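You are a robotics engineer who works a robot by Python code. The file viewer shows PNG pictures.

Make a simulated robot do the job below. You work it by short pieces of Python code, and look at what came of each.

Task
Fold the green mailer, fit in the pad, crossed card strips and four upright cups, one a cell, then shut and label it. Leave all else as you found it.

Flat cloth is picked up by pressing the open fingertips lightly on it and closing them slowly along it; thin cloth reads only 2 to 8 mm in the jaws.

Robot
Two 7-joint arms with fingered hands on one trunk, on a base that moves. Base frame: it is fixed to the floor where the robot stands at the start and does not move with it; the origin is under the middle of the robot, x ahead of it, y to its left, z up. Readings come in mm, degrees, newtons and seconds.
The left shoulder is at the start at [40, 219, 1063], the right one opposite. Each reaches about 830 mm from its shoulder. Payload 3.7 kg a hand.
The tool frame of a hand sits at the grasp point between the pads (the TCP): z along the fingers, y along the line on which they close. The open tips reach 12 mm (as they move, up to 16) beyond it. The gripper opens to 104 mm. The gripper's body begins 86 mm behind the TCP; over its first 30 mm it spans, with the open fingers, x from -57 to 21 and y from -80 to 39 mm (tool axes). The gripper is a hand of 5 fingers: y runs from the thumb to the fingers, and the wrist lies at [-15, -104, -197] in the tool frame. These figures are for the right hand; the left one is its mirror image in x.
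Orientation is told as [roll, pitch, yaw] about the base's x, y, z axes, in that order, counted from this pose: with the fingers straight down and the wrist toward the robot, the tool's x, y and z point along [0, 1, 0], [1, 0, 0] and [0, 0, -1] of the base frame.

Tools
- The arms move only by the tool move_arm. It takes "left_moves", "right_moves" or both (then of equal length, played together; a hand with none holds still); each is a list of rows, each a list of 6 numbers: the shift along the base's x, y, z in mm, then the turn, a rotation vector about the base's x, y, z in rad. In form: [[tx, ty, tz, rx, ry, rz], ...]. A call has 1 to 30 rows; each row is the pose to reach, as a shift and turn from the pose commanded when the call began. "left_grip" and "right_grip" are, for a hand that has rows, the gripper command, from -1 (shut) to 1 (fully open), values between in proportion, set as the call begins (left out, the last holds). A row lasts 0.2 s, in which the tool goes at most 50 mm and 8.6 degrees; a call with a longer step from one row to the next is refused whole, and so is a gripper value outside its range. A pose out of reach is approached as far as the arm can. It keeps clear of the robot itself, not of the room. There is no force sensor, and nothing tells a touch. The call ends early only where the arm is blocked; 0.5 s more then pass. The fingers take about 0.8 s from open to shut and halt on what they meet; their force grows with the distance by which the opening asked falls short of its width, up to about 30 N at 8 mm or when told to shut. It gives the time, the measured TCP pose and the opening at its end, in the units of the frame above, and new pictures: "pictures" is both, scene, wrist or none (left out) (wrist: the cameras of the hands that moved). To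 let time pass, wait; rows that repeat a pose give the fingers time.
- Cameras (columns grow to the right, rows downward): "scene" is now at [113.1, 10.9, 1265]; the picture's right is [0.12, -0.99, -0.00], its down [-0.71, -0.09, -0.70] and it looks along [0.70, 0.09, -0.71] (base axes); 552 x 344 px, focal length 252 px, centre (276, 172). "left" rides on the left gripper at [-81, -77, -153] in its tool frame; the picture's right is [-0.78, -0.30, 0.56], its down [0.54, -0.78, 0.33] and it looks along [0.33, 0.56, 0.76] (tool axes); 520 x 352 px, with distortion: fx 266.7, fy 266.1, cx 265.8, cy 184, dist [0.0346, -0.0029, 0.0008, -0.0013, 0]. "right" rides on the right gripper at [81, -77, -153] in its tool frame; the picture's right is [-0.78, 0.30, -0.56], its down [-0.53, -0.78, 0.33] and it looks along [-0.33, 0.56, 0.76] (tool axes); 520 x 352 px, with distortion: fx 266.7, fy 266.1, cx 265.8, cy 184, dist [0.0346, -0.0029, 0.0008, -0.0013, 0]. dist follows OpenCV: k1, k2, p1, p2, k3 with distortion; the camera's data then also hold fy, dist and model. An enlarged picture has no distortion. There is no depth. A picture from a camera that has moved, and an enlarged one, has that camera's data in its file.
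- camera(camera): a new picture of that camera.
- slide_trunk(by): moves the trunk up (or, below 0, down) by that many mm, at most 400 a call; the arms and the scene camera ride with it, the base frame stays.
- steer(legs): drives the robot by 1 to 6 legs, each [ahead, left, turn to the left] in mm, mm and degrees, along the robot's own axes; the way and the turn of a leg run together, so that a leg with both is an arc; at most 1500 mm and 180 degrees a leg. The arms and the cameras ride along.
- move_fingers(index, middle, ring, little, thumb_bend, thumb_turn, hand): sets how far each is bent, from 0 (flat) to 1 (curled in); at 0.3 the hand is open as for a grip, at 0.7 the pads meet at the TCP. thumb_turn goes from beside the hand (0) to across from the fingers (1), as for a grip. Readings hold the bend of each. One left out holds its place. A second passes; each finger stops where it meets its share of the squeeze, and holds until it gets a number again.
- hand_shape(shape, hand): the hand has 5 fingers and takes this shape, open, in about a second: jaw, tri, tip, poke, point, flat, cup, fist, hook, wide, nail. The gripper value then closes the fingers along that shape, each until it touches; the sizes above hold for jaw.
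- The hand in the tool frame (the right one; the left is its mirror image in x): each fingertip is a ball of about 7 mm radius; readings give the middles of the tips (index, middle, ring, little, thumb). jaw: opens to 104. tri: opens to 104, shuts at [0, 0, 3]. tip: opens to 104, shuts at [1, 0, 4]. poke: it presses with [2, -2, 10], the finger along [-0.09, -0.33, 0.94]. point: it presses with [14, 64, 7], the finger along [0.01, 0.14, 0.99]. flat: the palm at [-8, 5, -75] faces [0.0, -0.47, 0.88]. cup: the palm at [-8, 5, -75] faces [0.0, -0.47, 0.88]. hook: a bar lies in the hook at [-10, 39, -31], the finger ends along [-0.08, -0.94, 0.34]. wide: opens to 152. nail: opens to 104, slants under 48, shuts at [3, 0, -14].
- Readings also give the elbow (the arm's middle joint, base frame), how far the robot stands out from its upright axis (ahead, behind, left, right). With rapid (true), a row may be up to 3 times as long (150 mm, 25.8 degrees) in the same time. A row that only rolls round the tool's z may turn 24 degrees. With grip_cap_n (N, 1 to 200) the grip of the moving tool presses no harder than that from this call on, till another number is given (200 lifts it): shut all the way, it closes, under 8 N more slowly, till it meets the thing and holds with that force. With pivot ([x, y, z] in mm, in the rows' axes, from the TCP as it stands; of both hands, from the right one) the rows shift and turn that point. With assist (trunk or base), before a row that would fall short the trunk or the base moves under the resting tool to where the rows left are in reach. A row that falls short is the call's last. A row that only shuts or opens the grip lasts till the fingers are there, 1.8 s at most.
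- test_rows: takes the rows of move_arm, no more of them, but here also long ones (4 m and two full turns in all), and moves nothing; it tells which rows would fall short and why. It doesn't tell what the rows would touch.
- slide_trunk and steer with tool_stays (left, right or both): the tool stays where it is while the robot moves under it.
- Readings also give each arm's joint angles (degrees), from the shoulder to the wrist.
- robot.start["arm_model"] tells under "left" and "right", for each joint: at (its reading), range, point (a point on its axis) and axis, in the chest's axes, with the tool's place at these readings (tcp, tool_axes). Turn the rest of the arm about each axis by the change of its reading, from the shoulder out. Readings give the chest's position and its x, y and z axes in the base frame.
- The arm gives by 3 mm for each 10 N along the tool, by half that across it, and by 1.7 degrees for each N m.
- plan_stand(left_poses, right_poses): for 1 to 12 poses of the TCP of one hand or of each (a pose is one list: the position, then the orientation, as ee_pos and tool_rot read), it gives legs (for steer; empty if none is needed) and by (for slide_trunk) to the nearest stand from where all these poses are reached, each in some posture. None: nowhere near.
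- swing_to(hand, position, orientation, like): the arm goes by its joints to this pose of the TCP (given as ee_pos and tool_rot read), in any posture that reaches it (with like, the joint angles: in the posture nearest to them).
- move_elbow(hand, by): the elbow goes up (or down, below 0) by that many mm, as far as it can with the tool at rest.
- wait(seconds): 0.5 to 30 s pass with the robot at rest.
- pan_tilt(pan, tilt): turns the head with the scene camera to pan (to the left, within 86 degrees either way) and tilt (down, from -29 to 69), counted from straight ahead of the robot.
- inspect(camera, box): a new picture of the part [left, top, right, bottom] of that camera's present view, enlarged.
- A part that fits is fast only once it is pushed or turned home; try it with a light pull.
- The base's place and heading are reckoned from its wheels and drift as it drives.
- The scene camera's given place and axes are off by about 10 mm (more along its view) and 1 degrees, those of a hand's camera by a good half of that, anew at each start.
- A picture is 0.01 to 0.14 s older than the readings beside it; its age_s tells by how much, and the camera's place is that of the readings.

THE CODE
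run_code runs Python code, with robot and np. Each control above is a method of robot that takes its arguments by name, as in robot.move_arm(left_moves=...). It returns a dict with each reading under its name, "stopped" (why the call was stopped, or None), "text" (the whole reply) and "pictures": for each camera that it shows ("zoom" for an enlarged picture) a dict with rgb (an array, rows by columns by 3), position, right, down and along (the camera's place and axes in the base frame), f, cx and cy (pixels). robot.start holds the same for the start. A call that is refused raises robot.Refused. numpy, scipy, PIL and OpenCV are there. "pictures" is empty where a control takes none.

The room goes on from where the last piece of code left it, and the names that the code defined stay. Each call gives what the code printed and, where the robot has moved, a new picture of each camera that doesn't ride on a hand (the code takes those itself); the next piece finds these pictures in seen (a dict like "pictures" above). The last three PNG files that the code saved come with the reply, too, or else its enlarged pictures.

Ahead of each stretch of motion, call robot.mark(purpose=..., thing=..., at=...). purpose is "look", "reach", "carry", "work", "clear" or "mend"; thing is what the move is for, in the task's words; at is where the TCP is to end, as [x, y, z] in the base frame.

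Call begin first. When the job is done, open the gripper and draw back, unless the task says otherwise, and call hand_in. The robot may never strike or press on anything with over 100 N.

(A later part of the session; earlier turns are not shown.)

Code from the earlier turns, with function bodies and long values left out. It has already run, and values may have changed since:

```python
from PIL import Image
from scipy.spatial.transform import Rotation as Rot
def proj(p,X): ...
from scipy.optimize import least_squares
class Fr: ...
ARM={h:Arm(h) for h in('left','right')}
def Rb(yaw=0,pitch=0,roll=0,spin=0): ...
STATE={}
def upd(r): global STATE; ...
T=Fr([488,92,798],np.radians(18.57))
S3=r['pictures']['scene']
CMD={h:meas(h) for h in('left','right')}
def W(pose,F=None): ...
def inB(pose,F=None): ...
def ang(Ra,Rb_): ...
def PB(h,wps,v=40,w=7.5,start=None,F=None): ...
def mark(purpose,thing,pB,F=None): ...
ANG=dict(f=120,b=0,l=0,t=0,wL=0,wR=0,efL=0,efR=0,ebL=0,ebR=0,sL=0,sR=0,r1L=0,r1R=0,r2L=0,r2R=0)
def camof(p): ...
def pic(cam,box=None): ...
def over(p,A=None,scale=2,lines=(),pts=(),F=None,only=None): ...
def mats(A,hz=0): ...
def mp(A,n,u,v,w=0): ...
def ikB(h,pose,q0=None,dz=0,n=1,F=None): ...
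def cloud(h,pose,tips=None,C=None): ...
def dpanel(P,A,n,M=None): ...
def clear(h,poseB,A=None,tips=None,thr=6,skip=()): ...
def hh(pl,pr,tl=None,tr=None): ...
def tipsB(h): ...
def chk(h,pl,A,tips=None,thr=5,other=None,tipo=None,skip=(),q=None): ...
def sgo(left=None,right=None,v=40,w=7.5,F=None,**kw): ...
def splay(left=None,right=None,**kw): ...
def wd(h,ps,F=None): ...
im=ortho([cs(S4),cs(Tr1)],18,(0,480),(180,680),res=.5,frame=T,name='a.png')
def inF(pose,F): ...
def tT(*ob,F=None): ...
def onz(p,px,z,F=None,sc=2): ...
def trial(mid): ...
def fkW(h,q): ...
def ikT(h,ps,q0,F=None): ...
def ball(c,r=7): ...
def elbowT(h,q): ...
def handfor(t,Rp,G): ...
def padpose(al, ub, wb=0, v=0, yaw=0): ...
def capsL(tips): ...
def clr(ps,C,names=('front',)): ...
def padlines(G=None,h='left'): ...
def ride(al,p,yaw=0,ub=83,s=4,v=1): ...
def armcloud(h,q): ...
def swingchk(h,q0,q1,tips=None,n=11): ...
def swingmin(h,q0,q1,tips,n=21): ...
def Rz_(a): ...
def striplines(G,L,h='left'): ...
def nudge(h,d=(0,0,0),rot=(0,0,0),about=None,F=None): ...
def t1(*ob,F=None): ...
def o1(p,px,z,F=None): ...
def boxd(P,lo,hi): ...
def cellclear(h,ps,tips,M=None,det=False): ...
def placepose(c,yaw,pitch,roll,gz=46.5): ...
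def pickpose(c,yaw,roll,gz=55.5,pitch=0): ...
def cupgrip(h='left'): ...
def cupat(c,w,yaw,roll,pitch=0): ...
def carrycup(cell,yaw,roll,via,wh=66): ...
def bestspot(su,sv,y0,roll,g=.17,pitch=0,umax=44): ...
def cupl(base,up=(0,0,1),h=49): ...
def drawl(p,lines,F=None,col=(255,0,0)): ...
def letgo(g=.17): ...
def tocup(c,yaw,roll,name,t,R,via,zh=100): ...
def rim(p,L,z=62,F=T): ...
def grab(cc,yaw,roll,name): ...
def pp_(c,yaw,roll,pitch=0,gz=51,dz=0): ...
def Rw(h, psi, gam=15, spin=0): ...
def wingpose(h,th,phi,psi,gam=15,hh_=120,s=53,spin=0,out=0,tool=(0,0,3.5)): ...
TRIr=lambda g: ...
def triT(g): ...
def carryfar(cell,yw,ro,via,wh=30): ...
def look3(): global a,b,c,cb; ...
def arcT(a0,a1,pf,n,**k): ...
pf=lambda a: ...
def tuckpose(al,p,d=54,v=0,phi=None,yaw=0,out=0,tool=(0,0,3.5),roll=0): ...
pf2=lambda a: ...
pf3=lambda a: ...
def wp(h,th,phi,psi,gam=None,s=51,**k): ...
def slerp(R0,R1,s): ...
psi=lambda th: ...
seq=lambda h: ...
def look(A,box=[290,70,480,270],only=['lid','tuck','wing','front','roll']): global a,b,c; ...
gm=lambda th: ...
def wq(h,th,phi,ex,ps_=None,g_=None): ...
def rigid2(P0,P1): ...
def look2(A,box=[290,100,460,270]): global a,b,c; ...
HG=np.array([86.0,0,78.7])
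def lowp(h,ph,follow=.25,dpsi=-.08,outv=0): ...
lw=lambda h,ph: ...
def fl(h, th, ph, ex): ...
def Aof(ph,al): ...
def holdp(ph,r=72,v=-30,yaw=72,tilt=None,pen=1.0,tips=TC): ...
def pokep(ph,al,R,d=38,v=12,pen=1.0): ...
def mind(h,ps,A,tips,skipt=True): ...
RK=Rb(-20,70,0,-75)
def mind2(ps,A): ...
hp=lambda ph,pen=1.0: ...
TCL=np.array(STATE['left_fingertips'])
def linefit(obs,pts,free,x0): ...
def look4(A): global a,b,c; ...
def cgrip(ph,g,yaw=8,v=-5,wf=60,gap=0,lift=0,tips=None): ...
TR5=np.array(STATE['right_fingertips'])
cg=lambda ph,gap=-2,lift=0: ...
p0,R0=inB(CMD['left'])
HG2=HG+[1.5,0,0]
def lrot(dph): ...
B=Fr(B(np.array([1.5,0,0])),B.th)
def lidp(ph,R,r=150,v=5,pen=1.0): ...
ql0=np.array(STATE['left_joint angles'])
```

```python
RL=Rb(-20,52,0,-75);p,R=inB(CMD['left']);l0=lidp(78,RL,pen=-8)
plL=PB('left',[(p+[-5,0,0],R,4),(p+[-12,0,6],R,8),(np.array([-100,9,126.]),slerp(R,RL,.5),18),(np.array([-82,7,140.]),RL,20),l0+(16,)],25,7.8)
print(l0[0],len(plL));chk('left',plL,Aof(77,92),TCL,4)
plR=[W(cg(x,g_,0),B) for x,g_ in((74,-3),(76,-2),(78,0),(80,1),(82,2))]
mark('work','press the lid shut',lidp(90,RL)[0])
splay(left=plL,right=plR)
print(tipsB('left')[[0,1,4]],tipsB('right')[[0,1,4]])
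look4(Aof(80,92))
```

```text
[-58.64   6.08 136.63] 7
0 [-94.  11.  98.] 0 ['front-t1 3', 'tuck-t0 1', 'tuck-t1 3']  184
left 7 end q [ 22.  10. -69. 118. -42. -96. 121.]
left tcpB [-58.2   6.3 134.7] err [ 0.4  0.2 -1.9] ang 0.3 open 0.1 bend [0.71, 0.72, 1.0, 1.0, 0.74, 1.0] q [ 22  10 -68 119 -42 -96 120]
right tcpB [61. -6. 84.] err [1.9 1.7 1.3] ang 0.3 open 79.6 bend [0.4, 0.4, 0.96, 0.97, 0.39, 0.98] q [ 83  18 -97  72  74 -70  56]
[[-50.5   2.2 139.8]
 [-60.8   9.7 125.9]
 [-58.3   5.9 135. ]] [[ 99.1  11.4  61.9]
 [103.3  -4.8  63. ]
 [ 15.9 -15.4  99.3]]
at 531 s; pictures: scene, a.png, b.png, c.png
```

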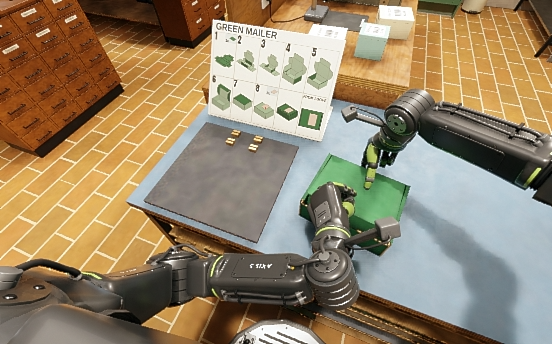

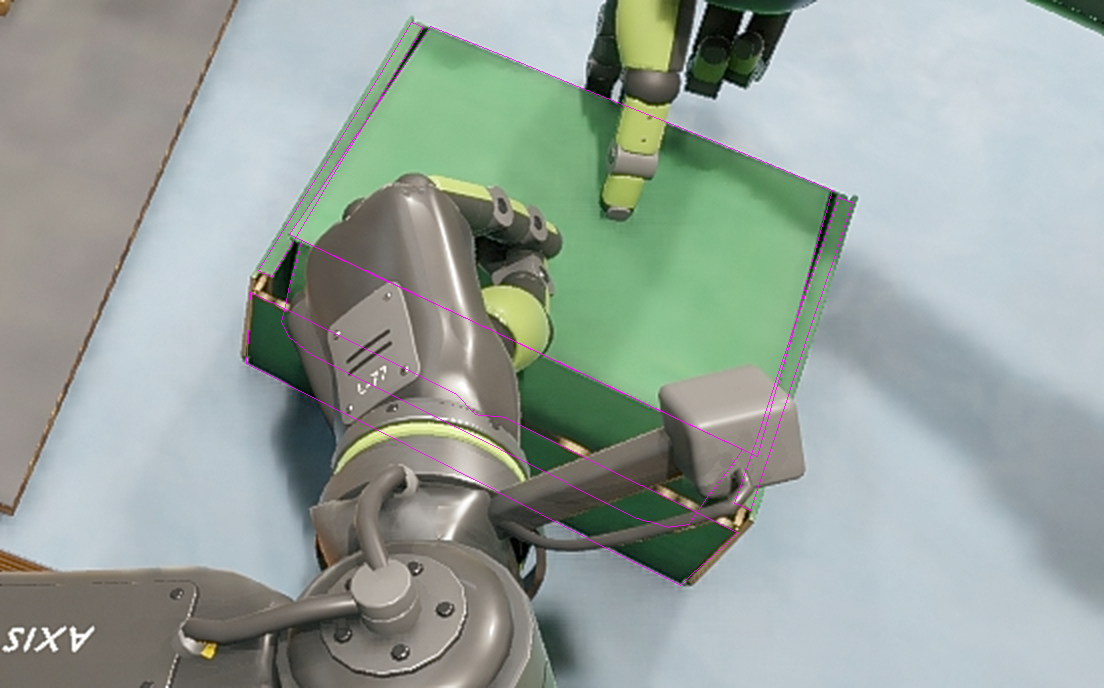

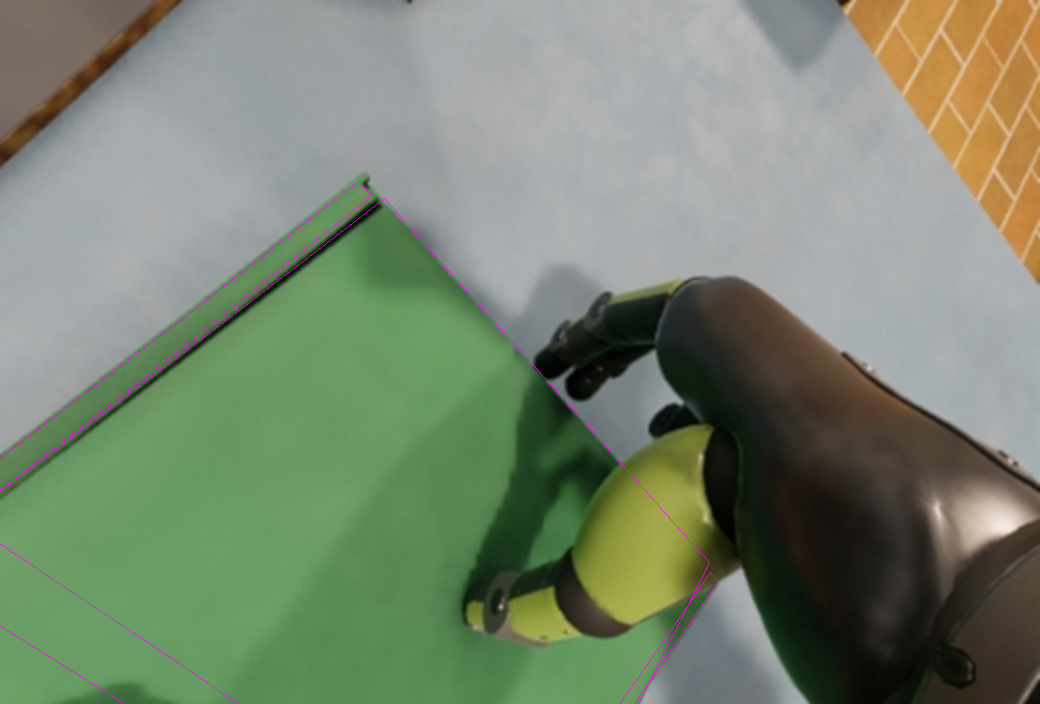

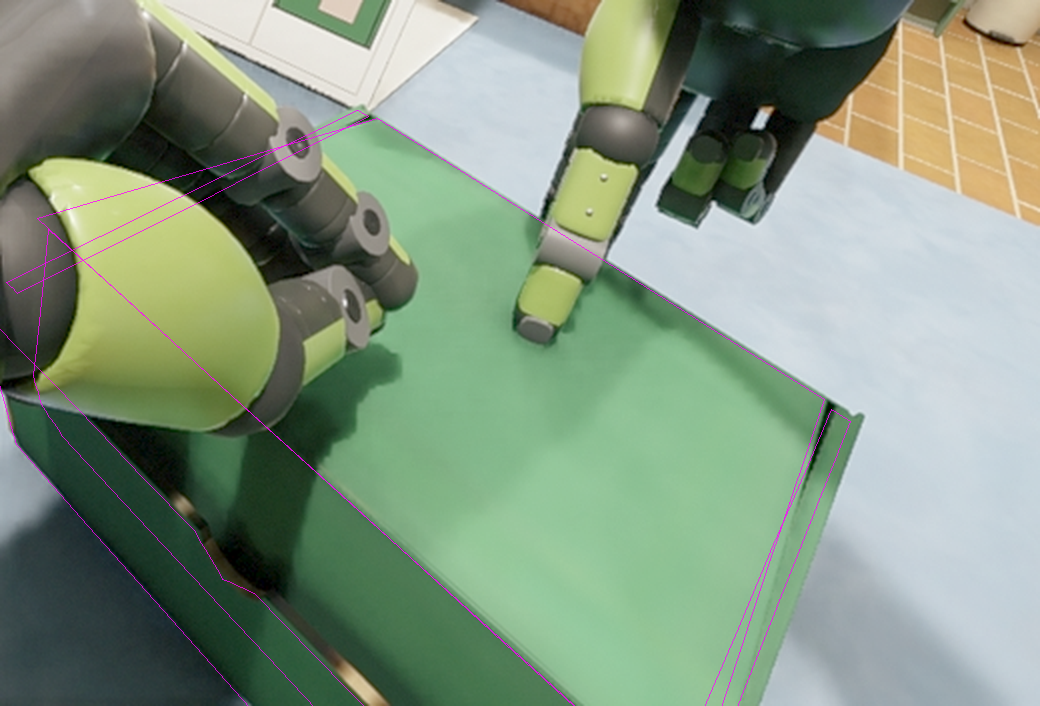

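```python
plL=[W(lidp(ph,RL,pen=pe),B) for ph,pe in((80,1),(83,1.5),(86,2),(88.5,2),(90,2.5),(90,4))]
pr,Rr0=inB(CMD['right'])
plR=[W((pr+d,Rr0),B) for d in([0,0,0],[0,0,0],[3,0,4],[6,0,16],[8,-4,32],[8,-10,46])]
splay(left=plL,right=plR)
print(tipsB('left')[[0,1,4]],tipsB('right')[[0,1,4]])
look4(Aof(90,90))
```

```text
left tcpB [-65.9   5.2  91.5] err [ 1.1 -0.8 -1.5] ang 0.3 open 0.1 bend [0.71, 0.72, 1.0, 1.0, 0.74, 1.0] q [ 19  12 -72 114 -45 -92 127]
right tcpB [ 66.8 -16.8 126.4] err [-0.3  0.9 -2.3] ang 0.1 open 79.1 bend [0.4, 0.4, 0.95, 0.96, 0.4, 0.99] q [ 87  20 -97  75  77 -73  55]
[[-58.2   1.2  96.6]
 [-68.5   8.7  82.7]
 [-66.    4.8  91.8]] [[105.1   0.6 104.5]
 [109.2 -15.6 105.6]
 [ 23.6 -27.9 141.3]]
at 532 s; pictures: scene, a.png, b.png, c.png
```

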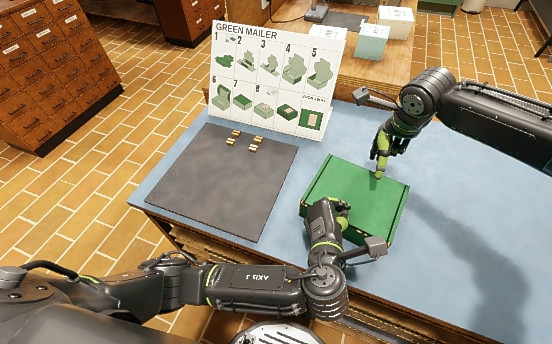

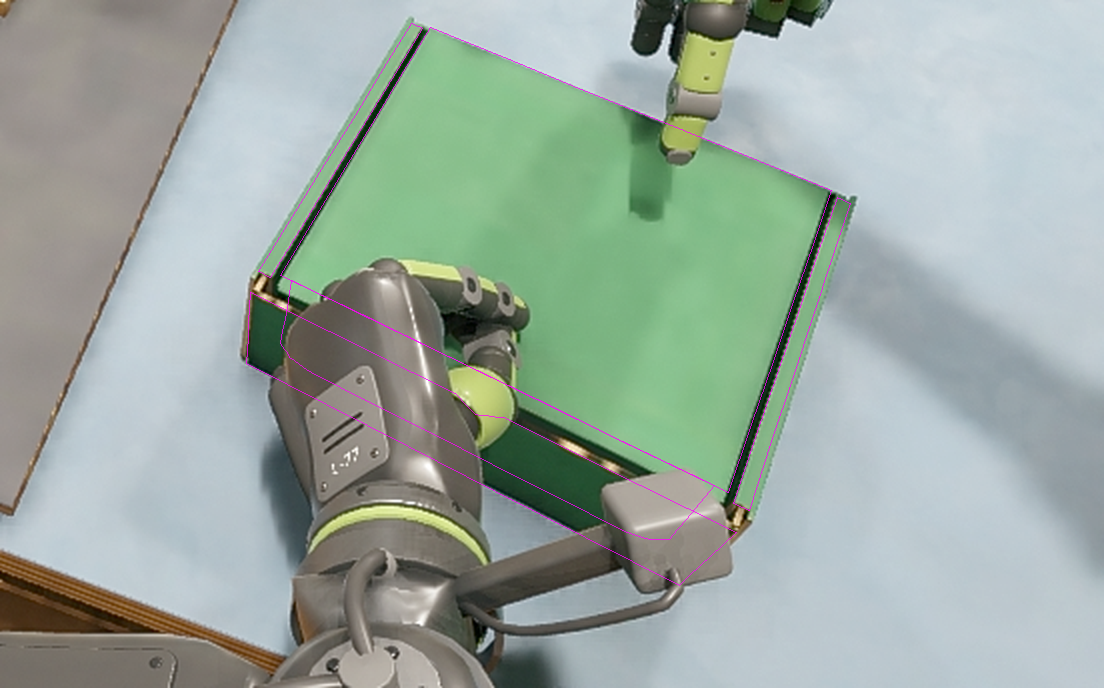

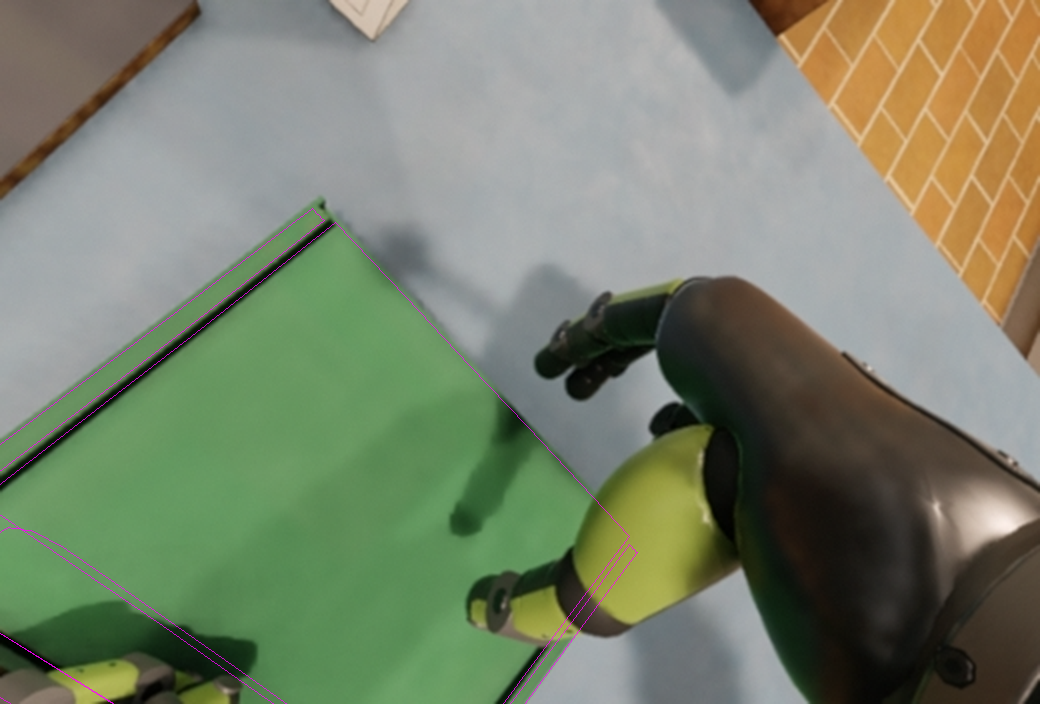

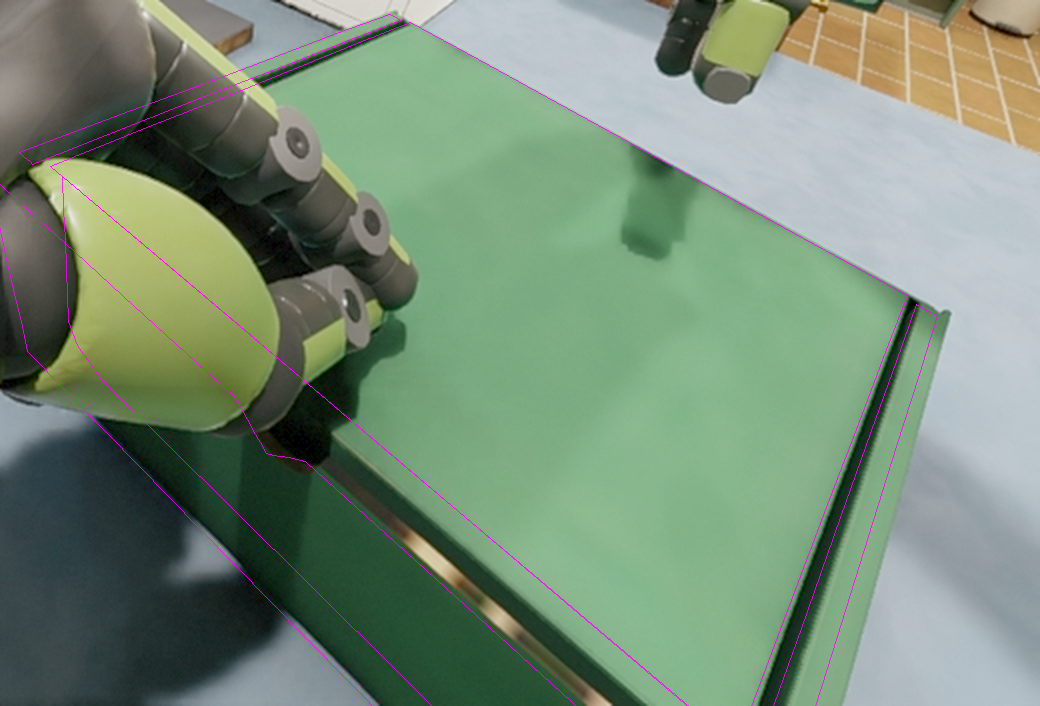

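```python
p,R=inB(CMD['left'])
mark('clear','let go of the shut lid',p+[-10,12,40])
sgo(left=[(p+[0,0,8],R,6),(p+[-10,12,40],R,20)])
look4(Aof(90,90))
```

```text
left tcpB [-75.9  18.8 132.9] err [ 1.1  0.7 -0.1] ang 0.2 open 0.1 bend [0.71, 0.72, 1.0, 1.0, 0.74, 1.0] q [ 20  13 -70 122 -43 -97 121]
at 534 s; pictures: scene, a.png, b.png, c.png
```

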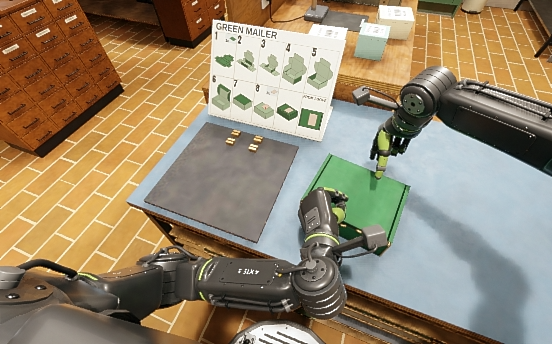

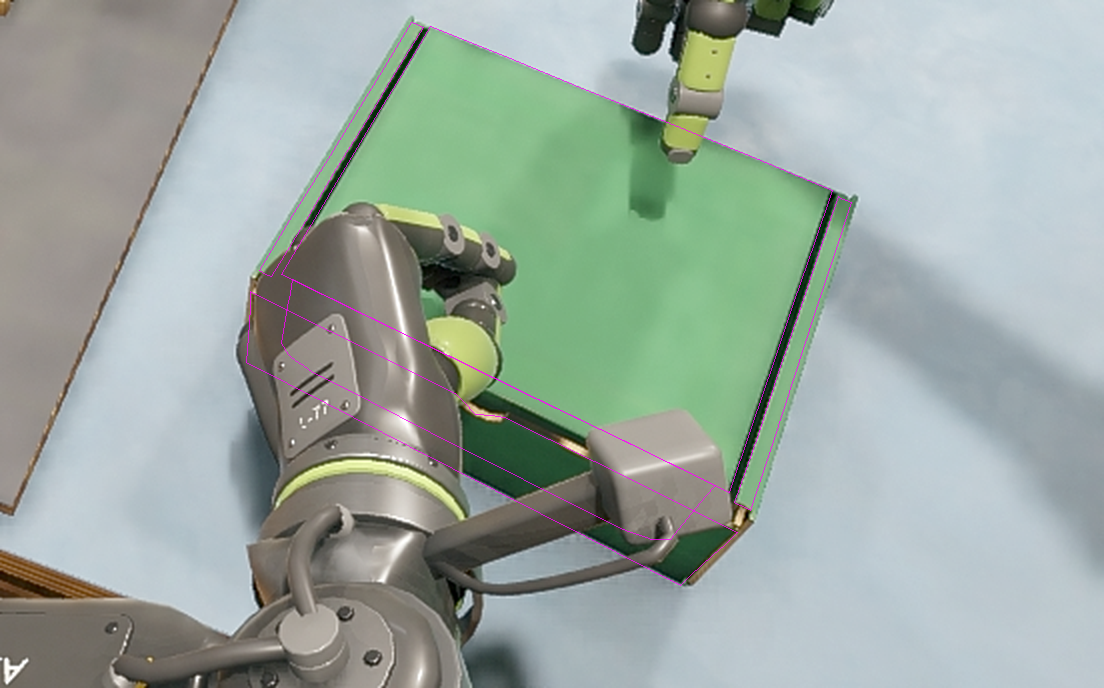

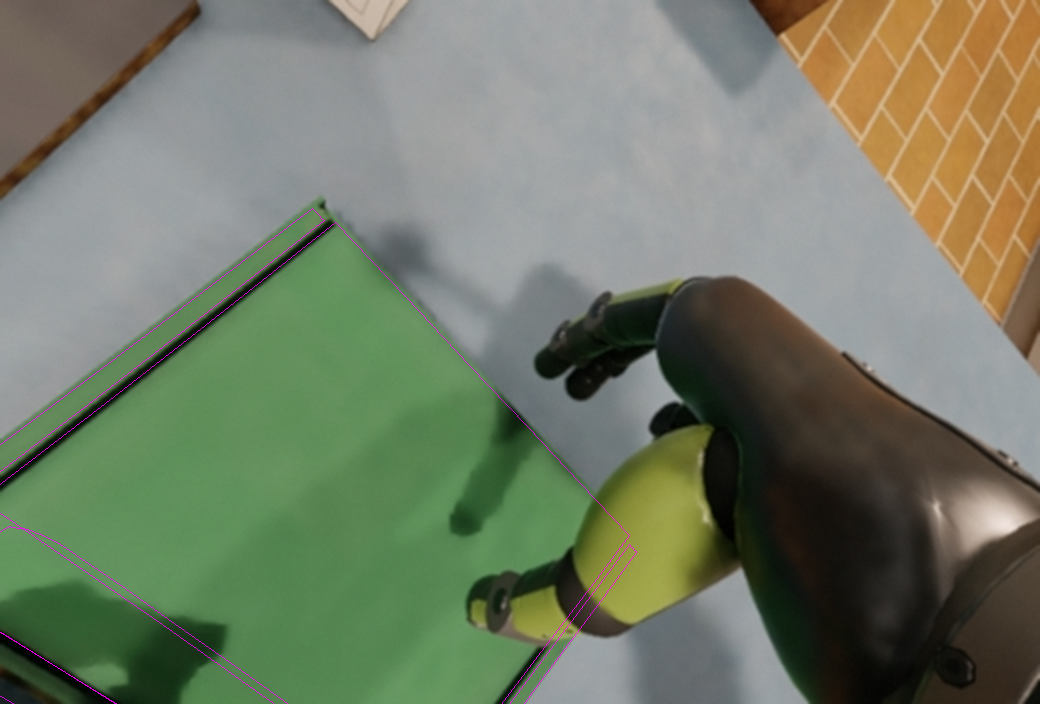

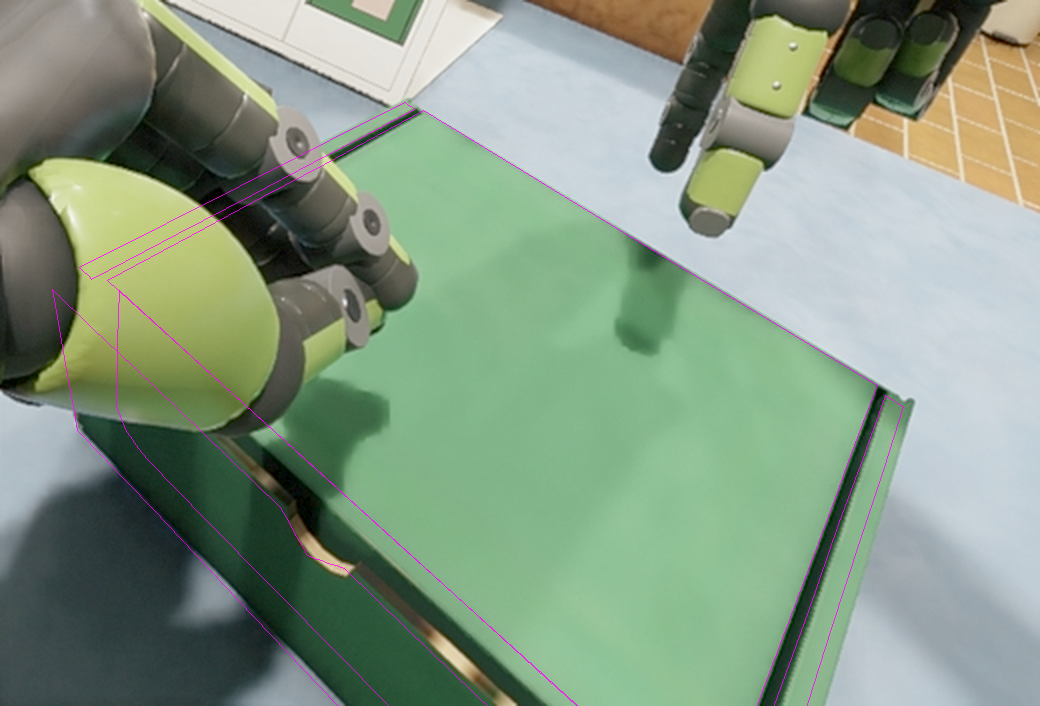

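```python
ANG.update(Aof(90.5,90))
mark('look','the label on its dispenser',inB(CMD['right'])[0])
r=upd(robot.pan_tilt(pan=-34,tilt=46))
s=pic('scene');print(T.inv(s['position']))
print(proj(s,T(np.array([[115,-510,80.],[210,-635,80]]))))
over(s,ANG,only=['lid','front','roll']).save('a.png')
```

```text
[-188.09    6.57  613.68]
[[361.43 161.52]
 [365.56 130.88]]
at 535 s; pictures: scene, a.png
```

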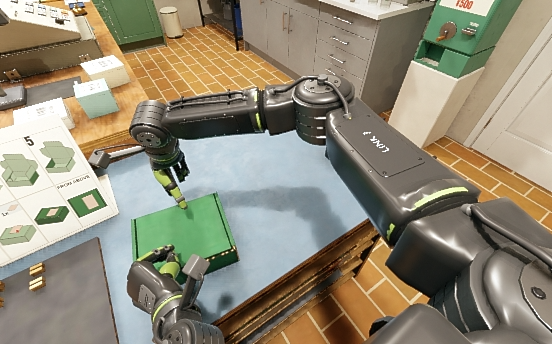

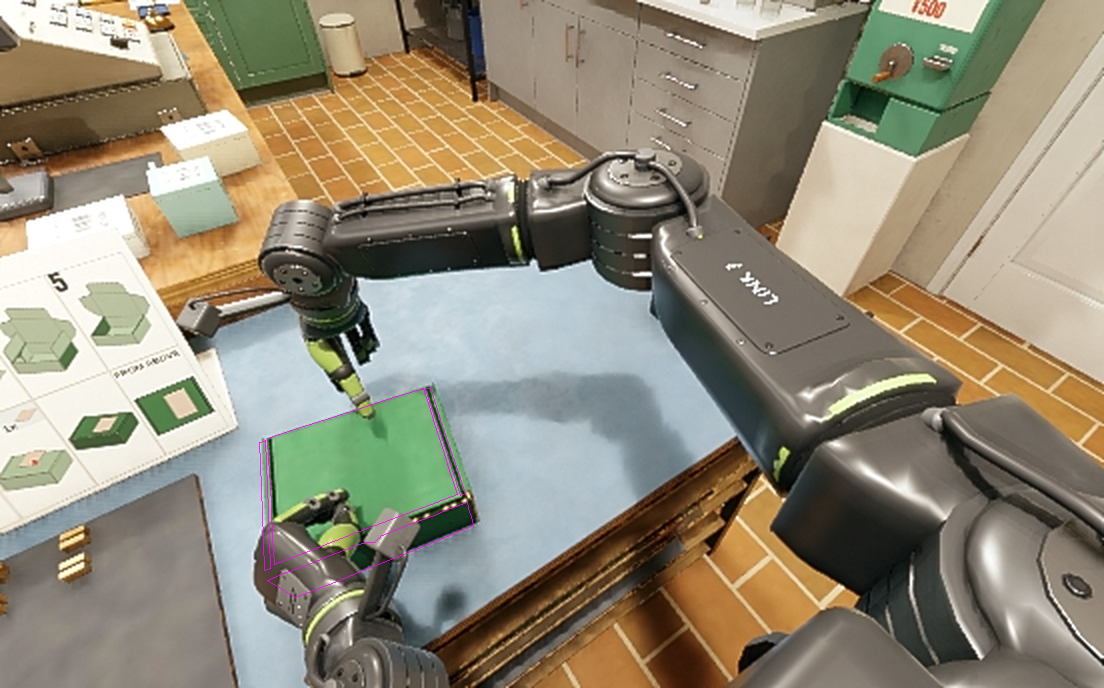

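```python
import os,glob
fs=sorted(glob.glob('*.png'),key=os.path.getmtime);print(os.getcwd(),len(fs),fs[:30],fs[-10:])
print(robot.start['pictures'].keys())
im=Image.open([f for f in fs if f[0].isdigit()][0]);print(im.info)
s0=robot.start['pictures']['scene'];Image.fromarray(np.asarray(s0['rgb']).astype(np.uint8)).resize((1104,688),Image.BICUBIC).save('a.png')
```

```text
/workdir/runs/start0 3 ['b.png', 'c.png', 'a.png'] ['b.png', 'c.png', 'a.png']
dict_keys(['scene', 'right', 'left'])
Traceback (most recent call last):
  File "code353", line 4, in <module>
    im=Image.open([f for f in fs if f[0].isdigit()][0]);print(im.info)
                  ~~~~~~~~~~~~~~~~~~~~~~~~~~~~~~~~~^^^
IndexError: list index out of range
at 535 s; pictures: none, as the robot has not moved
```

```python
cands=[]
def walk(n,v,dep=0):
    if isinstance(v,dict) and 'rgb' in v and 'position' in v: cands.append((n,v))
    elif isinstance(v,dict) and dep<2:
        for k,x in list(v.items()): walk(n+'.'+str(k),x,dep+1)
for n,v in list(globals().items()):
    if n not in('cands',): walk(n,v)
walk('start',robot.start['pictures'])
X=T(np.array([150,-570,80.]))
for n,v in cands:
    d=X-np.array(v['position']);z=d@np.array(v['along'])
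    if z>0:
        u=v['cx']+v['f']*(d@np.array(v['right']))/z;w_=v['cy']+v['f']*(d@np.array(v['down']))/z
        if 0<u<v['rgb'].shape[1] and 0<w_<v['rgb'].shape[0]: print(n,round(u),round(w_),round(v['f']/z,2))
s0=robot.start['pictures']['scene'];Image.fromarray(np.asarray(s0['rgb']).astype(np.uint8)).resize((1104,688),Image.BICUBIC).save('a.png')
```

```text
seen.scene 366 149 0.31
r.pictures.scene 366 149 0.31
L0 154 51 0.44
S0 448 108 0.35
s 366 148 0.31
STATE.pictures.scene 366 149 0.31
S3 450 199 0.46
st2.pictures.scene 450 199 0.46
R1 276 300 0.83
Yr1 366 316 1.09
S4 449 198 0.46
p2 468 233 0.76
sc 452 198 0.47
p4 489 248 0.62
pS 437 211 0.43
Sa 437 211 0.43
start.scene 448 108 0.35
start.right 395 111 0.55
at 535 s; pictures: a.png
```

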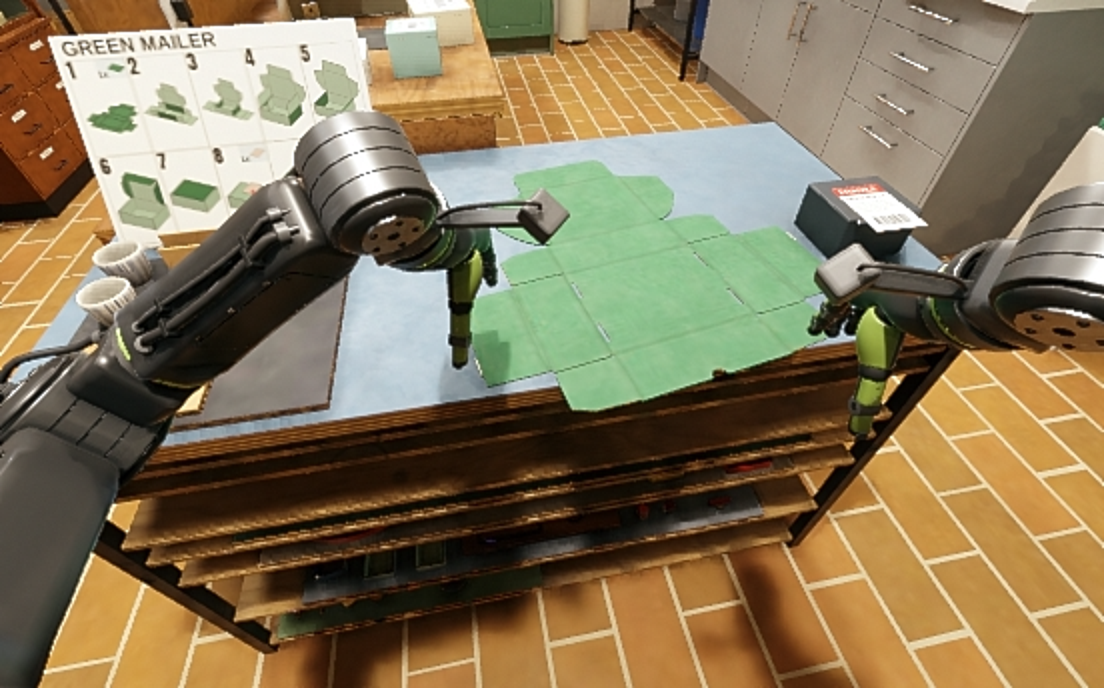

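```python
def crop(v,u,w_,hw=60,hh_=45,sc=8):
    im=Image.fromarray(np.asarray(v['rgb']).astype(np.uint8)).crop((u-hw,w_-hh_,u+hw,w_+hh_));return im.resize((2*hw*sc,2*hh_*sc),Image.BICUBIC)
sr=robot.start['pictures']['right']
print({k:(np.round(v,2) if k!='rgb' else None) for k,v in sr.items() if k in('position','along')},T.inv(np.array(sr['position'])),T.inv(np.array(s0['position'])))
crop(s0,432,108,50,35,10).save('a.png');Image.fromarray(np.asarray(sr['rgb']).astype(np.uint8)).resize((1040,704),Image.BICUBIC).save('b.png');Image.fromarray(np.asarray(S3['rgb']).astype(np.uint8)).resize((1104,688),Image.BICUBIC).save('c.png')
```

```text
{'position': array([ 372.4, -127.1, 1073. ]), 'along': array([ 0.55, -0.34, -0.76])} [-179.36 -170.88  275.  ] [-381.21   42.51  467.  ]
at 535 s; pictures: a.png, b.png, c.png
```

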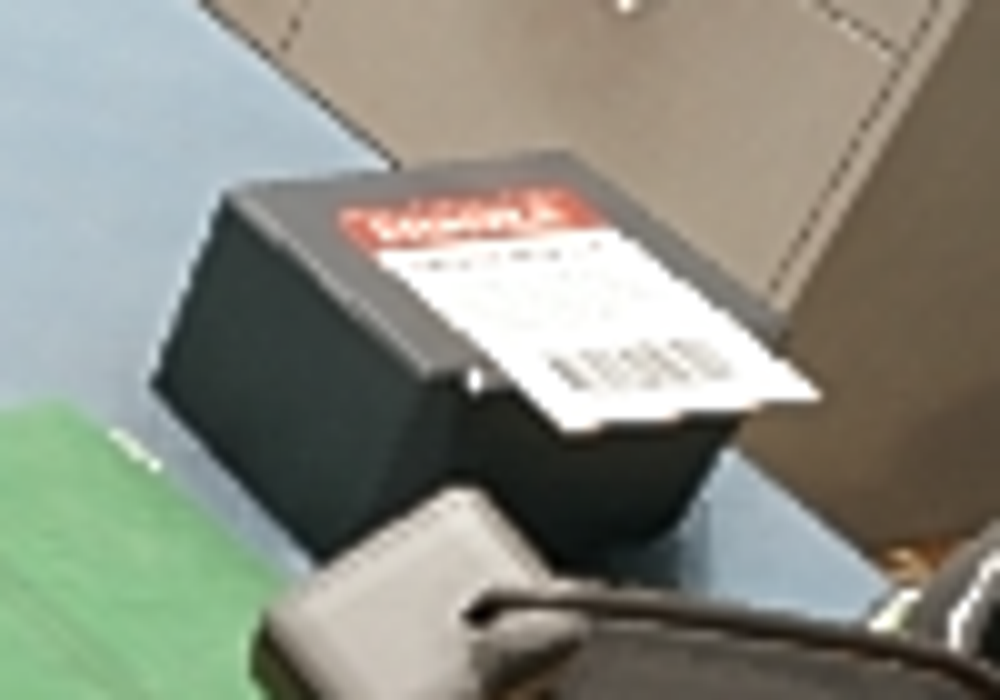

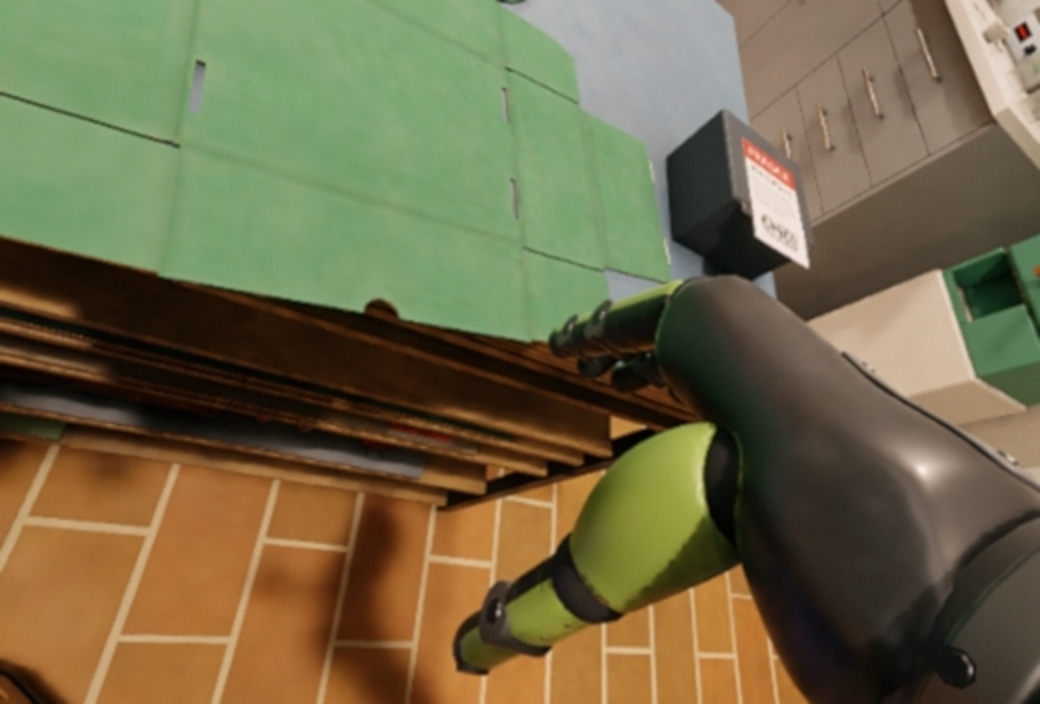

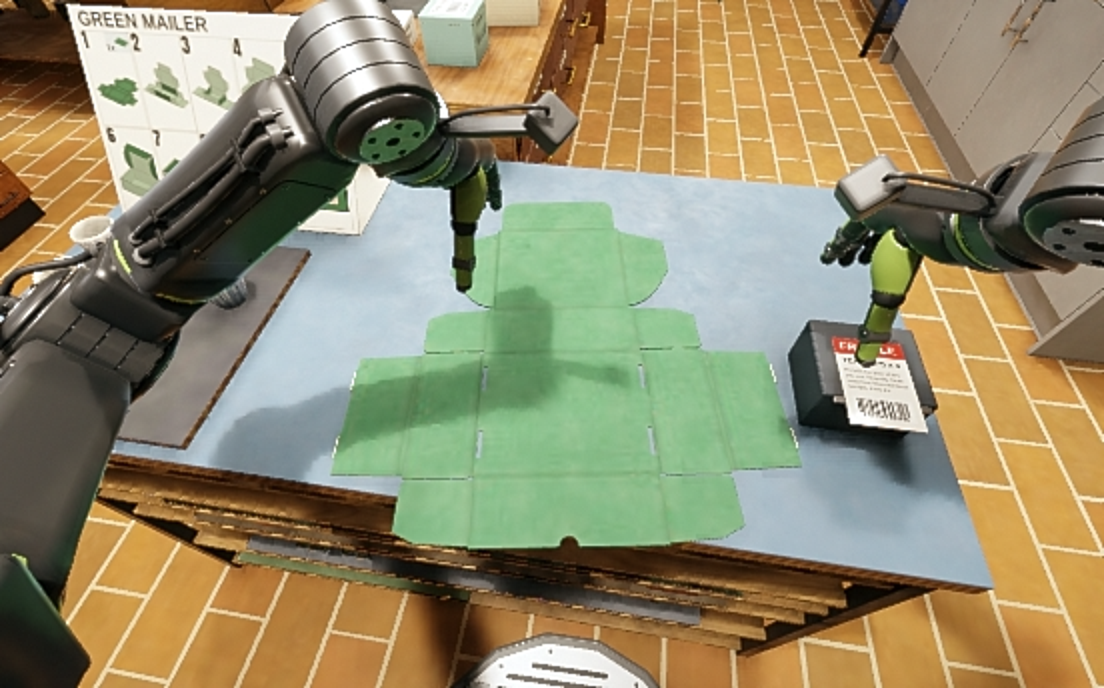

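```python
sr_=camof(dict(sr,cam='right')) if 'R' not in sr else sr
print([k for k in S3 if k!='rgb'])
LC=[]
for n,p1,p2 in(('FL',(848,424),(756,237)),('FR',(927,432),(808,267)),('BR',(902,343),(795,174)),('BL',(833,337),(741,138))):
    X,res=tT((S3,p1),(sr_,p2));LC.append(X);print(n,X,res)
print('disp front-left top',tT((S3,(823,400)),(sr_,(735,198))),'back-left top',tT((S3,(810,320)),(sr_,(723,110))))
print('box in T',T.inv(B(np.array([0,-20,81.]))).round(1),np.degrees(B.th-T.th))
```

```text
['position', 'right', 'down', 'along', 'f', 'cx', 'cy', 'age_s']
FL [ 108.4 -509.5   78.7] [0.7, 0.7]
FR [ 113.5 -591.    74.6] [0.0, 0.0]
BR [ 228.2 -596.8   77.8] [2.5, 2.5]
BL [ 231.  -520.1   73.8] [1.2, 1.2]
disp front-left top (array([ 136. , -487.9,   79.4]), [0.9, 0.9]) back-left top (array([ 254.1, -498.1,   73.7]), [2.2, 2.2])
box in T [189.3   7.5  85.4] -11.428168804203448
at 535 s; pictures: none, as the robot has not moved
```

```python
qr0=np.array(STATE['right_joint angles']);cur=inF(CMD['right'],T);print(cur[0].round(),qr0)
for yaw in(-4,10,25):
  for pi in(50,60,72):
    g=(np.array([122,-551,78.]),Rb(yaw,pi,0));q=qr0;em=0;qm=[]
    for s_ in np.linspace(0,1,12)[1:]:
        pp=cur[0]+(g[0]+[-45,0,25]-cur[0])*s_+[0,0,45*np.sin(np.pi*s_)];q,e=ikT('right',(pp,slerp(cur[1],g[1],s_)),q);em=max(em,e);qm.append(q[5])
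    q,e=ikT('right',g,q);q2=q;em2=0
    e_=(np.array([146,16,100.]),Rb(yaw-7.4,pi-8,0))
    for s_ in np.linspace(0,1,12)[1:]:
        pp=g[0]+(e_[0]-g[0])*s_+[0,0,35*np.sin(np.pi*s_)];q2,e2=ikT('right',(pp,slerp(g[1],e_[1],s_)),q2);em2=max(em2,e2)
    print(yaw,pi,'pick',q.round(),round(em,1),round(max(qm)),elbowT('right',q),'place',q2.round(),round(em2,1),wd('right',e_,T))
```

```text
[256.  -4. 133.] [ 87.5  20.1 -96.9  74.8  77.3 -73.1  55. ]
-4 50 pick [ 164.  144. -142.   73.  -49.   37.   84.] 0.2 37 [-308. -352.  170.] place [ 137.  145. -145.  142. -104.   36.  170.] 290.1 362
-4 60 pick [  75.   82. -145.   83.  -72.  -73.  170.] 42.7 -25 [-204. -466.  383.] place [  49.   19. -107.  110.  -42. -113.  102.] 22.3 383
-4 72 pick [ -5.  74. -51.  74. -87. -74. 170.] 50.6 -35 [-251. -455.  312.] place [ 10.  16. -67. 102. -86. -79.  92.] 25.1 417
10 50 pick [ 168.  136. -145.   60.  -44.   55.   80.] 0.2 53 [-284. -381.  193.] place [ 139.  145. -145.  142. -101.   38.  170.] 272.1 337
10 60 pick [ 168.  139. -145.   57.  -33.   58.   70.] 0.3 63 [-286. -370.  183.] place [ 142.  145. -145.  142.  -99.   42.  159.] 277.2 359
10 72 pick [  4.  78. -65.  74. -91. -76. 170.] 83.8 -20 [-240. -459.  328.] place [  41.   28. -105.  108.  -65.  -95.  106.] 61.7 393
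25 50 pick [ 141.  124. -145.   73.  162.  -48. -108.] 39.8 -8 [-347. -424.  274.] place [  74.   32. -128.  123.  148.   84.  -63.] 62.2 326
25 60 pick [  31.   55. -142.    4.  110.   98.   57.] 0.3 102 [-169. -405.  239.] place [  28.  -11. -118.    4.  104.  100.   -4.] 195.2 348
25 72 pick [  27.   52. -142.    4.  124.  103.   56.] 15.5 109 [-175. -395.  222.] place [  28.  -10. -106.    4.   91.  105.   -4.] 166.0 383
at 535 s; pictures: none, as the robot has not moved
```

```python
rgR=ARM['right'].rng
def marg(q): return np.minimum(q-rgR[:,0],rgR[:,1]-q).min()
for yaw in(-4,8):
  for pi in(50,60,72):
    g=(np.array([122,-551,78.]),Rb(yaw,pi,0));pre=(g[0]+[-60,0,35],g[1])
    q0,e0=ikT('right',pre,[20,60,-50,75,90,65,-10]);q,e=ikT('right',g,q0);q2=q;em2=0;mm=99
    e_=(np.array([146,16,100.]),Rb(yaw-7.4,pi-8,0))
    for s_ in np.linspace(0,1,14)[1:]:
        pp=g[0]+(e_[0]-g[0])*s_+[0,0,35*np.sin(np.pi*s_)];q2,e2=ikT('right',(pp,slerp(g[1],e_[1],s_)),q2);em2=max(em2,e2);mm=min(mm,marg(q2))
    print(yaw,pi,'pre',q0.round(),round(e0,1),'pick',q.round(),elbowT('right',q),'place',q2.round(),round(em2,1),round(mm),elbowT('right',q2))
```

```text
-4 50 pre [-10.  96. -63.  84.  93.  69.  12.] 0.1 pick [ -3.  84. -54.  73.  82.  55.  13.] [-245. -467.  364.] place [  15.   16.  -65.  115.  124.   85. -107.] 0.1 12 [-166. -225.  116.]
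-4 60 pre [-11.  89. -61.  77.  91.  78.  11.] 0.0 pick [ -1.  77. -55.  65.  80.  65.  13.] [-245. -459.  325.] place [  11.   16.  -65.  110.  110.   79. -100.] 0.1 18 [-188. -223.  110.]
-4 72 pre [ -9.  80. -59.  67.  88.  88.  12.] 0.3 pick [  4.  67. -56.  52.  77.  77.  17.] [-234. -439.  274.] place [  8.  15. -65. 102.  93.  77. -89.] 0.1 27 [-203. -219.  106.]
8 50 pre [ -6.  93. -64.  71.  74.  71.  25.] 0.2 pick [  3.  80. -55.  58.  59.  60.  32.] [-239. -462.  341.] place [  15.   25.  -64.  120.  131.   73. -107.] 0.2 13 [-168. -271.  130.]
8 60 pre [ -5.  85. -63.  64.  75.  81.  25.] 0.1 pick [  6.  72. -58.  48.  60.  71.  32.] [-231. -450.  302.] place [ 10.  25. -64. 115. 114.  67. -98.] 0.1 18 [-192. -269.  123.]
8 72 pre [ -3.  75. -61.  52.  74.  90.  28.] 0.1 pick [ 13.  60. -61.  29.  61.  85.  37.] [-205. -419.  246.] place [  7.  23. -64. 107.  94.  65. -83.] 0.1 27 [-207. -263.  118.]
at 535 s; pictures: none, as the robot has not moved
```

```python
LY=-4;PI=62
g=(np.array([122,-551,78.]),Rb(LY,PI,0));pre=(g[0]+[-62,0,34],g[1])
qp,e0=ikT('right',pre,[-8,86,-60,74,90,78,11]);print(qp.round())
def dispd(ps,tips):
    P,Rr,N=cloud('right',ps,tips);d=boxd(P,np.array([105,-620,0]),np.array([258,-485,80]))-Rr;m=P[:,0]+Rr>5
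    return round(d.min()),(round((P[m,2]-Rr[m]).min()) if m.any() else 999)
for s_ in np.linspace(0,1,13):
    qq=qr0+(qp-qr0)*s_;w_=fkW('right',qq);ps=inF(w_,T);print(ps[0].round(),clear('right',inB(w_),ANG,TRIr(.5),25),dispd(ps,TRIr(.5)),elbowT('right',qq))
for px in((830,300),(905,268),(760,250)): print(onz(s,px,-798).round())
```

```text
[-10.  88. -62.  76.  91.  80.  11.]
[255.  -2. 133.] ['lid-t0 24'] (445, 104) [  50. -243.  397.]
[256.  -4.  85.] ['back-f0 15', 'back-f1 22', 'back-t0 9', 'back-t1 14', 'lid-f0 17', 'lid-t0 17', 'lid-t1 23', 'lid-t4 7'] (418, 56) [  35. -273.  357.]
[258. -16.  45.] ['back-f0 19', 'back-f2 6', 'back-f3 7', 'back-t0 14', 'back-t1 18', 'back-t2 -5', 'back-t3 -2', 'back-th 21', 'lid-f2 11', 'lid-f3 12', 'lid-t2 -3', 'lid-t3 1', 'lid-t4 -2', 'lid-th -10', 'wingR-f3 20', 'wingR-t2 21', 'wingR-t3 10', 'ebR-f3 23', 'ebR-t3 16', 'sideR-f3 25', 'sideR-t3 18', 'rollR-f3 24', 'rollR-t2 25', 'rollR-t3 14', 'inR-f3 21', 'inR-t2 22', 'inR-t3 12', 'table-t0 21', 'table-t1 15'] (354, 16) [  12. -301.  321.]
[258. -43.  10.] ['base-t0 24', 'base-t4 7', 'base-th 23', 'back-f2 8', 'back-f3 9', 'back-palm 2', 'back-t0 22', 'back-t2 -4', 'back-t3 3', 'back-th -7', 'back-wrist 19', 'lid-palm 2', 'lid-th -15', 'lid-wrist 21', 'wingR-palm 5', 'wingR-t2 16', 'wingR-t3 22', 'wingR-t4 13', 'wingR-th -12', 'wingR-wrist 21', 'ebR-f2 12', 'ebR-f3 11', 'ebR-palm 6', 'ebR-t2 -1', 'ebR-t3 4', 'ebR-t4 20', 'ebR-th -4', 'ebR-wrist 19', 'sideR-f2 12', 'sideR-f3 9', 'sideR-palm 1', 'sideR-t2 -1', 'sideR-t3 1', 'sideR-t4 22', 'sideR-th -3', 'sideR-wrist 14', 'rollR-palm 3', 'rollR-th -10', 'rollR-wrist 14', 'inR-f2 15', 'inR-f3 17', 'inR-palm 5', 'inR-t2 3', 'inR-t3 11', 'inR-t4 14', 'inR-th -11', 'inR-wrist 20', 'table-f0 4', 'table-f1 -5', 'table-f2 9', 'table-f3 12',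 'table-t0 -8', 'table-t1 -17', 'table-t2 24', 'table-t3 25', 'table-t4 10'] (288, -15) [ -17. -328.  293.]
[256. -84. -19.] ['base-t4 -1', 'base-th -1', 'back-palm 24', 'back-th 23', 'wingR-t4 18', 'wingR-th 16', 'ebR-palm 24', 'ebR-t4 3', 'ebR-th 0', 'sideR-palm 21', 'sideR-t4 -1', 'sideR-th -3', 'inR-t4 6', 'inR-th 5', 'table-f0 -21', 'table-f1 -31', 'table-f2 -21', 'table-f3 -21', 'table-palm 5', 'table-t0 -33', 'table-t1 -43', 'table-t2 -8', 'table-t3 -9', 'table-t4 -24', 'table-th -9'] (227, -41) [ -51. -353.  272.]
[ 248. -138.  -43.] ['table-f0 -39', 'table-f1 -50', 'table-f2 -43', 'table-f3 -44', 'table-palm -21', 'table-t0 -51', 'table-t1 -62', 'table-t2 -33', 'table-t3 -35', 'table-t4 -53', 'table-th -39', 'table-wrist 11'] (171, -60) [ -88. -377.  260.]
[ 233. -204.  -58.] ['table-f0 -49', 'table-f1 -60', 'table-f2 -55', 'table-f3 -58', 'table-palm -35', 'table-t0 -61', 'table-t1 -72', 'table-t2 -48', 'table-t3 -51', 'table-t4 -74', 'table-th -61', 'table-wrist -13'] (121, -72) [-125. -398.  256.]
[ 210. -275.  -63.] ['table-f0 -48', 'table-f1 -57', 'table-f2 -55', 'table-f3 -58', 'table-palm -37', 'table-t0 -60', 'table-t1 -70', 'table-t2 -51', 'table-t3 -54', 'table-t4 -85', 'table-th -73', 'table-wrist -25'] (89, -83) [-160. -417.  262.]
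[ 181. -348.  -55.] ['table-f0 -34', 'table-f1 -41', 'table-f2 -41', 'table-f3 -44', 'table-palm -24', 'table-t0 -45', 'table-t1 -54', 'table-t2 -41', 'table-t3 -44', 'table-t4 -83', 'table-th -72', 'table-wrist -25'] (43, -82) [-192. -433.  275.]
[ 148. -417.  -31.] ['table-f0 -5', 'table-f1 -10', 'table-f2 -15', 'table-f3 -18', 'table-palm -1', 'table-t0 -16', 'table-t1 -23', 'table-t2 -18', 'table-t3 -20', 'table-t4 -67', 'table-th -58', 'table-wrist -13'] (-11, -65) [-218. -446.  296.]
[ 114. -476.    6.] ['table-f2 24', 'table-f3 23', 'table-t1 23', 'table-t2 19', 'table-t3 18', 'table-t4 -37', 'table-th -29', 'table-wrist 12'] (-10, -35) [-237. -457.  321.]
[  84. -522.   55.] ['table-t4 7', 'table-th 12'] (1, 9) [-248. -465.  350.]
[  60. -551.  112.] [] (57, 62) [-250. -469.  381.]
[  452. -1826.  -798.]
[  389. -2281.  -798.]
[  848. -1867.  -798.]
at 535 s; pictures: none, as the robot has not moved
```

```python
P0=inF(fkW('right',qr0),T)[0];P1=inF(fkW('right',qp),T)[0];QS=[]
def via(s_,lift=70):
    ql=qr0+(qp-qr0)*s_;tgt=P0+(P1-P0)*s_+[0,0,lift*np.sin(np.pi*s_)]
    f=lambda x: np.r_[inF(fkW('right',np.r_[x,ql[4:]]),T)[0]-tgt,.3*(x-ql[:4])]
    return np.r_[least_squares(f,ql[:4]).x,ql[4:]]
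for s_ in np.linspace(0,1,11):
    qq=via(s_);ps=inF(fkW('right',qq),T);print(round(s_,1),ps[0].round(),ps[1][:,2].round(2),ps[1][:,1].round(2),qq.round(),wd('right',ps,T),elbowT('right',qq))
for sv in(.35,.45,.55):
    q1=via(sv);print(sv,[ (inF(fkW('right',q1+(qp-q1)*x),T)[0].round().tolist(),dispd(inF(fkW('right',q1+(qp-q1)*x),T),TRIr(-.2))) for x in(.25,.5,.75)])
```

```text
0.0 [255.  -2. 133.] [-0.37 -0.02 -0.93] [ 0.93  0.04 -0.38] [ 88.  20. -97.  75.  77. -73.  55.] 509 [  50. -243.  397.]
0.1 [236. -57. 152.] [-0.27  0.23 -0.94] [ 0.96  0.17 -0.24] [ 85.  42. -92.  93.  79. -58.  51.] 450 [  -6. -350.  388.]
0.2 [ 217. -112.  169.] [-0.12  0.45 -0.88] [ 0.99  0.15 -0.06] [ 76.  60. -85. 104.  80. -42.  46.] 408 [ -84. -418.  373.]
0.3 [ 198. -167.  183.] [ 0.06  0.57 -0.82] [0.99 0.06 0.11] [ 66.  75. -79. 111.  81. -27.  42.] 379 [-159. -454.  374.]
0.4 [ 178. -221.  191.] [ 0.22  0.59 -0.78] [ 0.97 -0.03  0.25] [ 56.  86. -75. 115.  83. -12.  37.] 363 [-218. -468.  394.]
0.5 [ 159. -276.  192.] [ 0.37  0.55 -0.75] [ 0.92 -0.12  0.37] [ 46.  95. -73. 116.  84.   4.  33.] 358 [-257. -471.  424.]
0.6 [ 139. -332.  186.] [ 0.49  0.46 -0.74] [ 0.87 -0.17  0.47] [ 36. 102. -72. 115.  85.  19.  29.] 364 [-275. -468.  453.]
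0.7 [ 120. -387.  174.] [ 0.59  0.35 -0.73] [ 0.8  -0.19  0.56] [ 25. 105. -72. 111.  87.  34.  24.] 380 [-274. -465.  472.]
0.8 [ 100. -441.  157.] [ 0.67  0.23 -0.7 ] [ 0.74 -0.16  0.66] [ 13. 104. -71. 104.  88.  50.  20.] 409 [-261. -465.  473.]
0.9 [  80. -496.  135.] [ 0.76  0.1  -0.64] [ 0.65 -0.1   0.76] [  0. 100. -68.  93.  90.  65.  15.] 450 [-247. -469.  448.]
1.0 [  60. -551.  112.] [ 0.88 -0.06 -0.47] [ 0.47 -0.03  0.88] [-10.  88. -62.  76.  91.  80.  11.] 506 [-250. -469.  381.]
0.35 [([206.0, -269.0, 139.0], (148, 120)), ([187.0, -370.0, 99.0], (59, 75)), ([134.0, -473.0, 87.0], (13, 56))]
0.45 [([183.0, -320.0, 153.0], (129, 131)), ([168.0, -404.0, 120.0], (59, 94)), ([125.0, -485.0, 104.0], (-1, 71))]
0.55 [([160.0, -366.0, 160.0], (111, 135)), ([148.0, -433.0, 133.0], (58, 105)), ([114.0, -497.0, 115.0], (5, 81))]
at 535 s; pictures: none, as the robot has not moved
```

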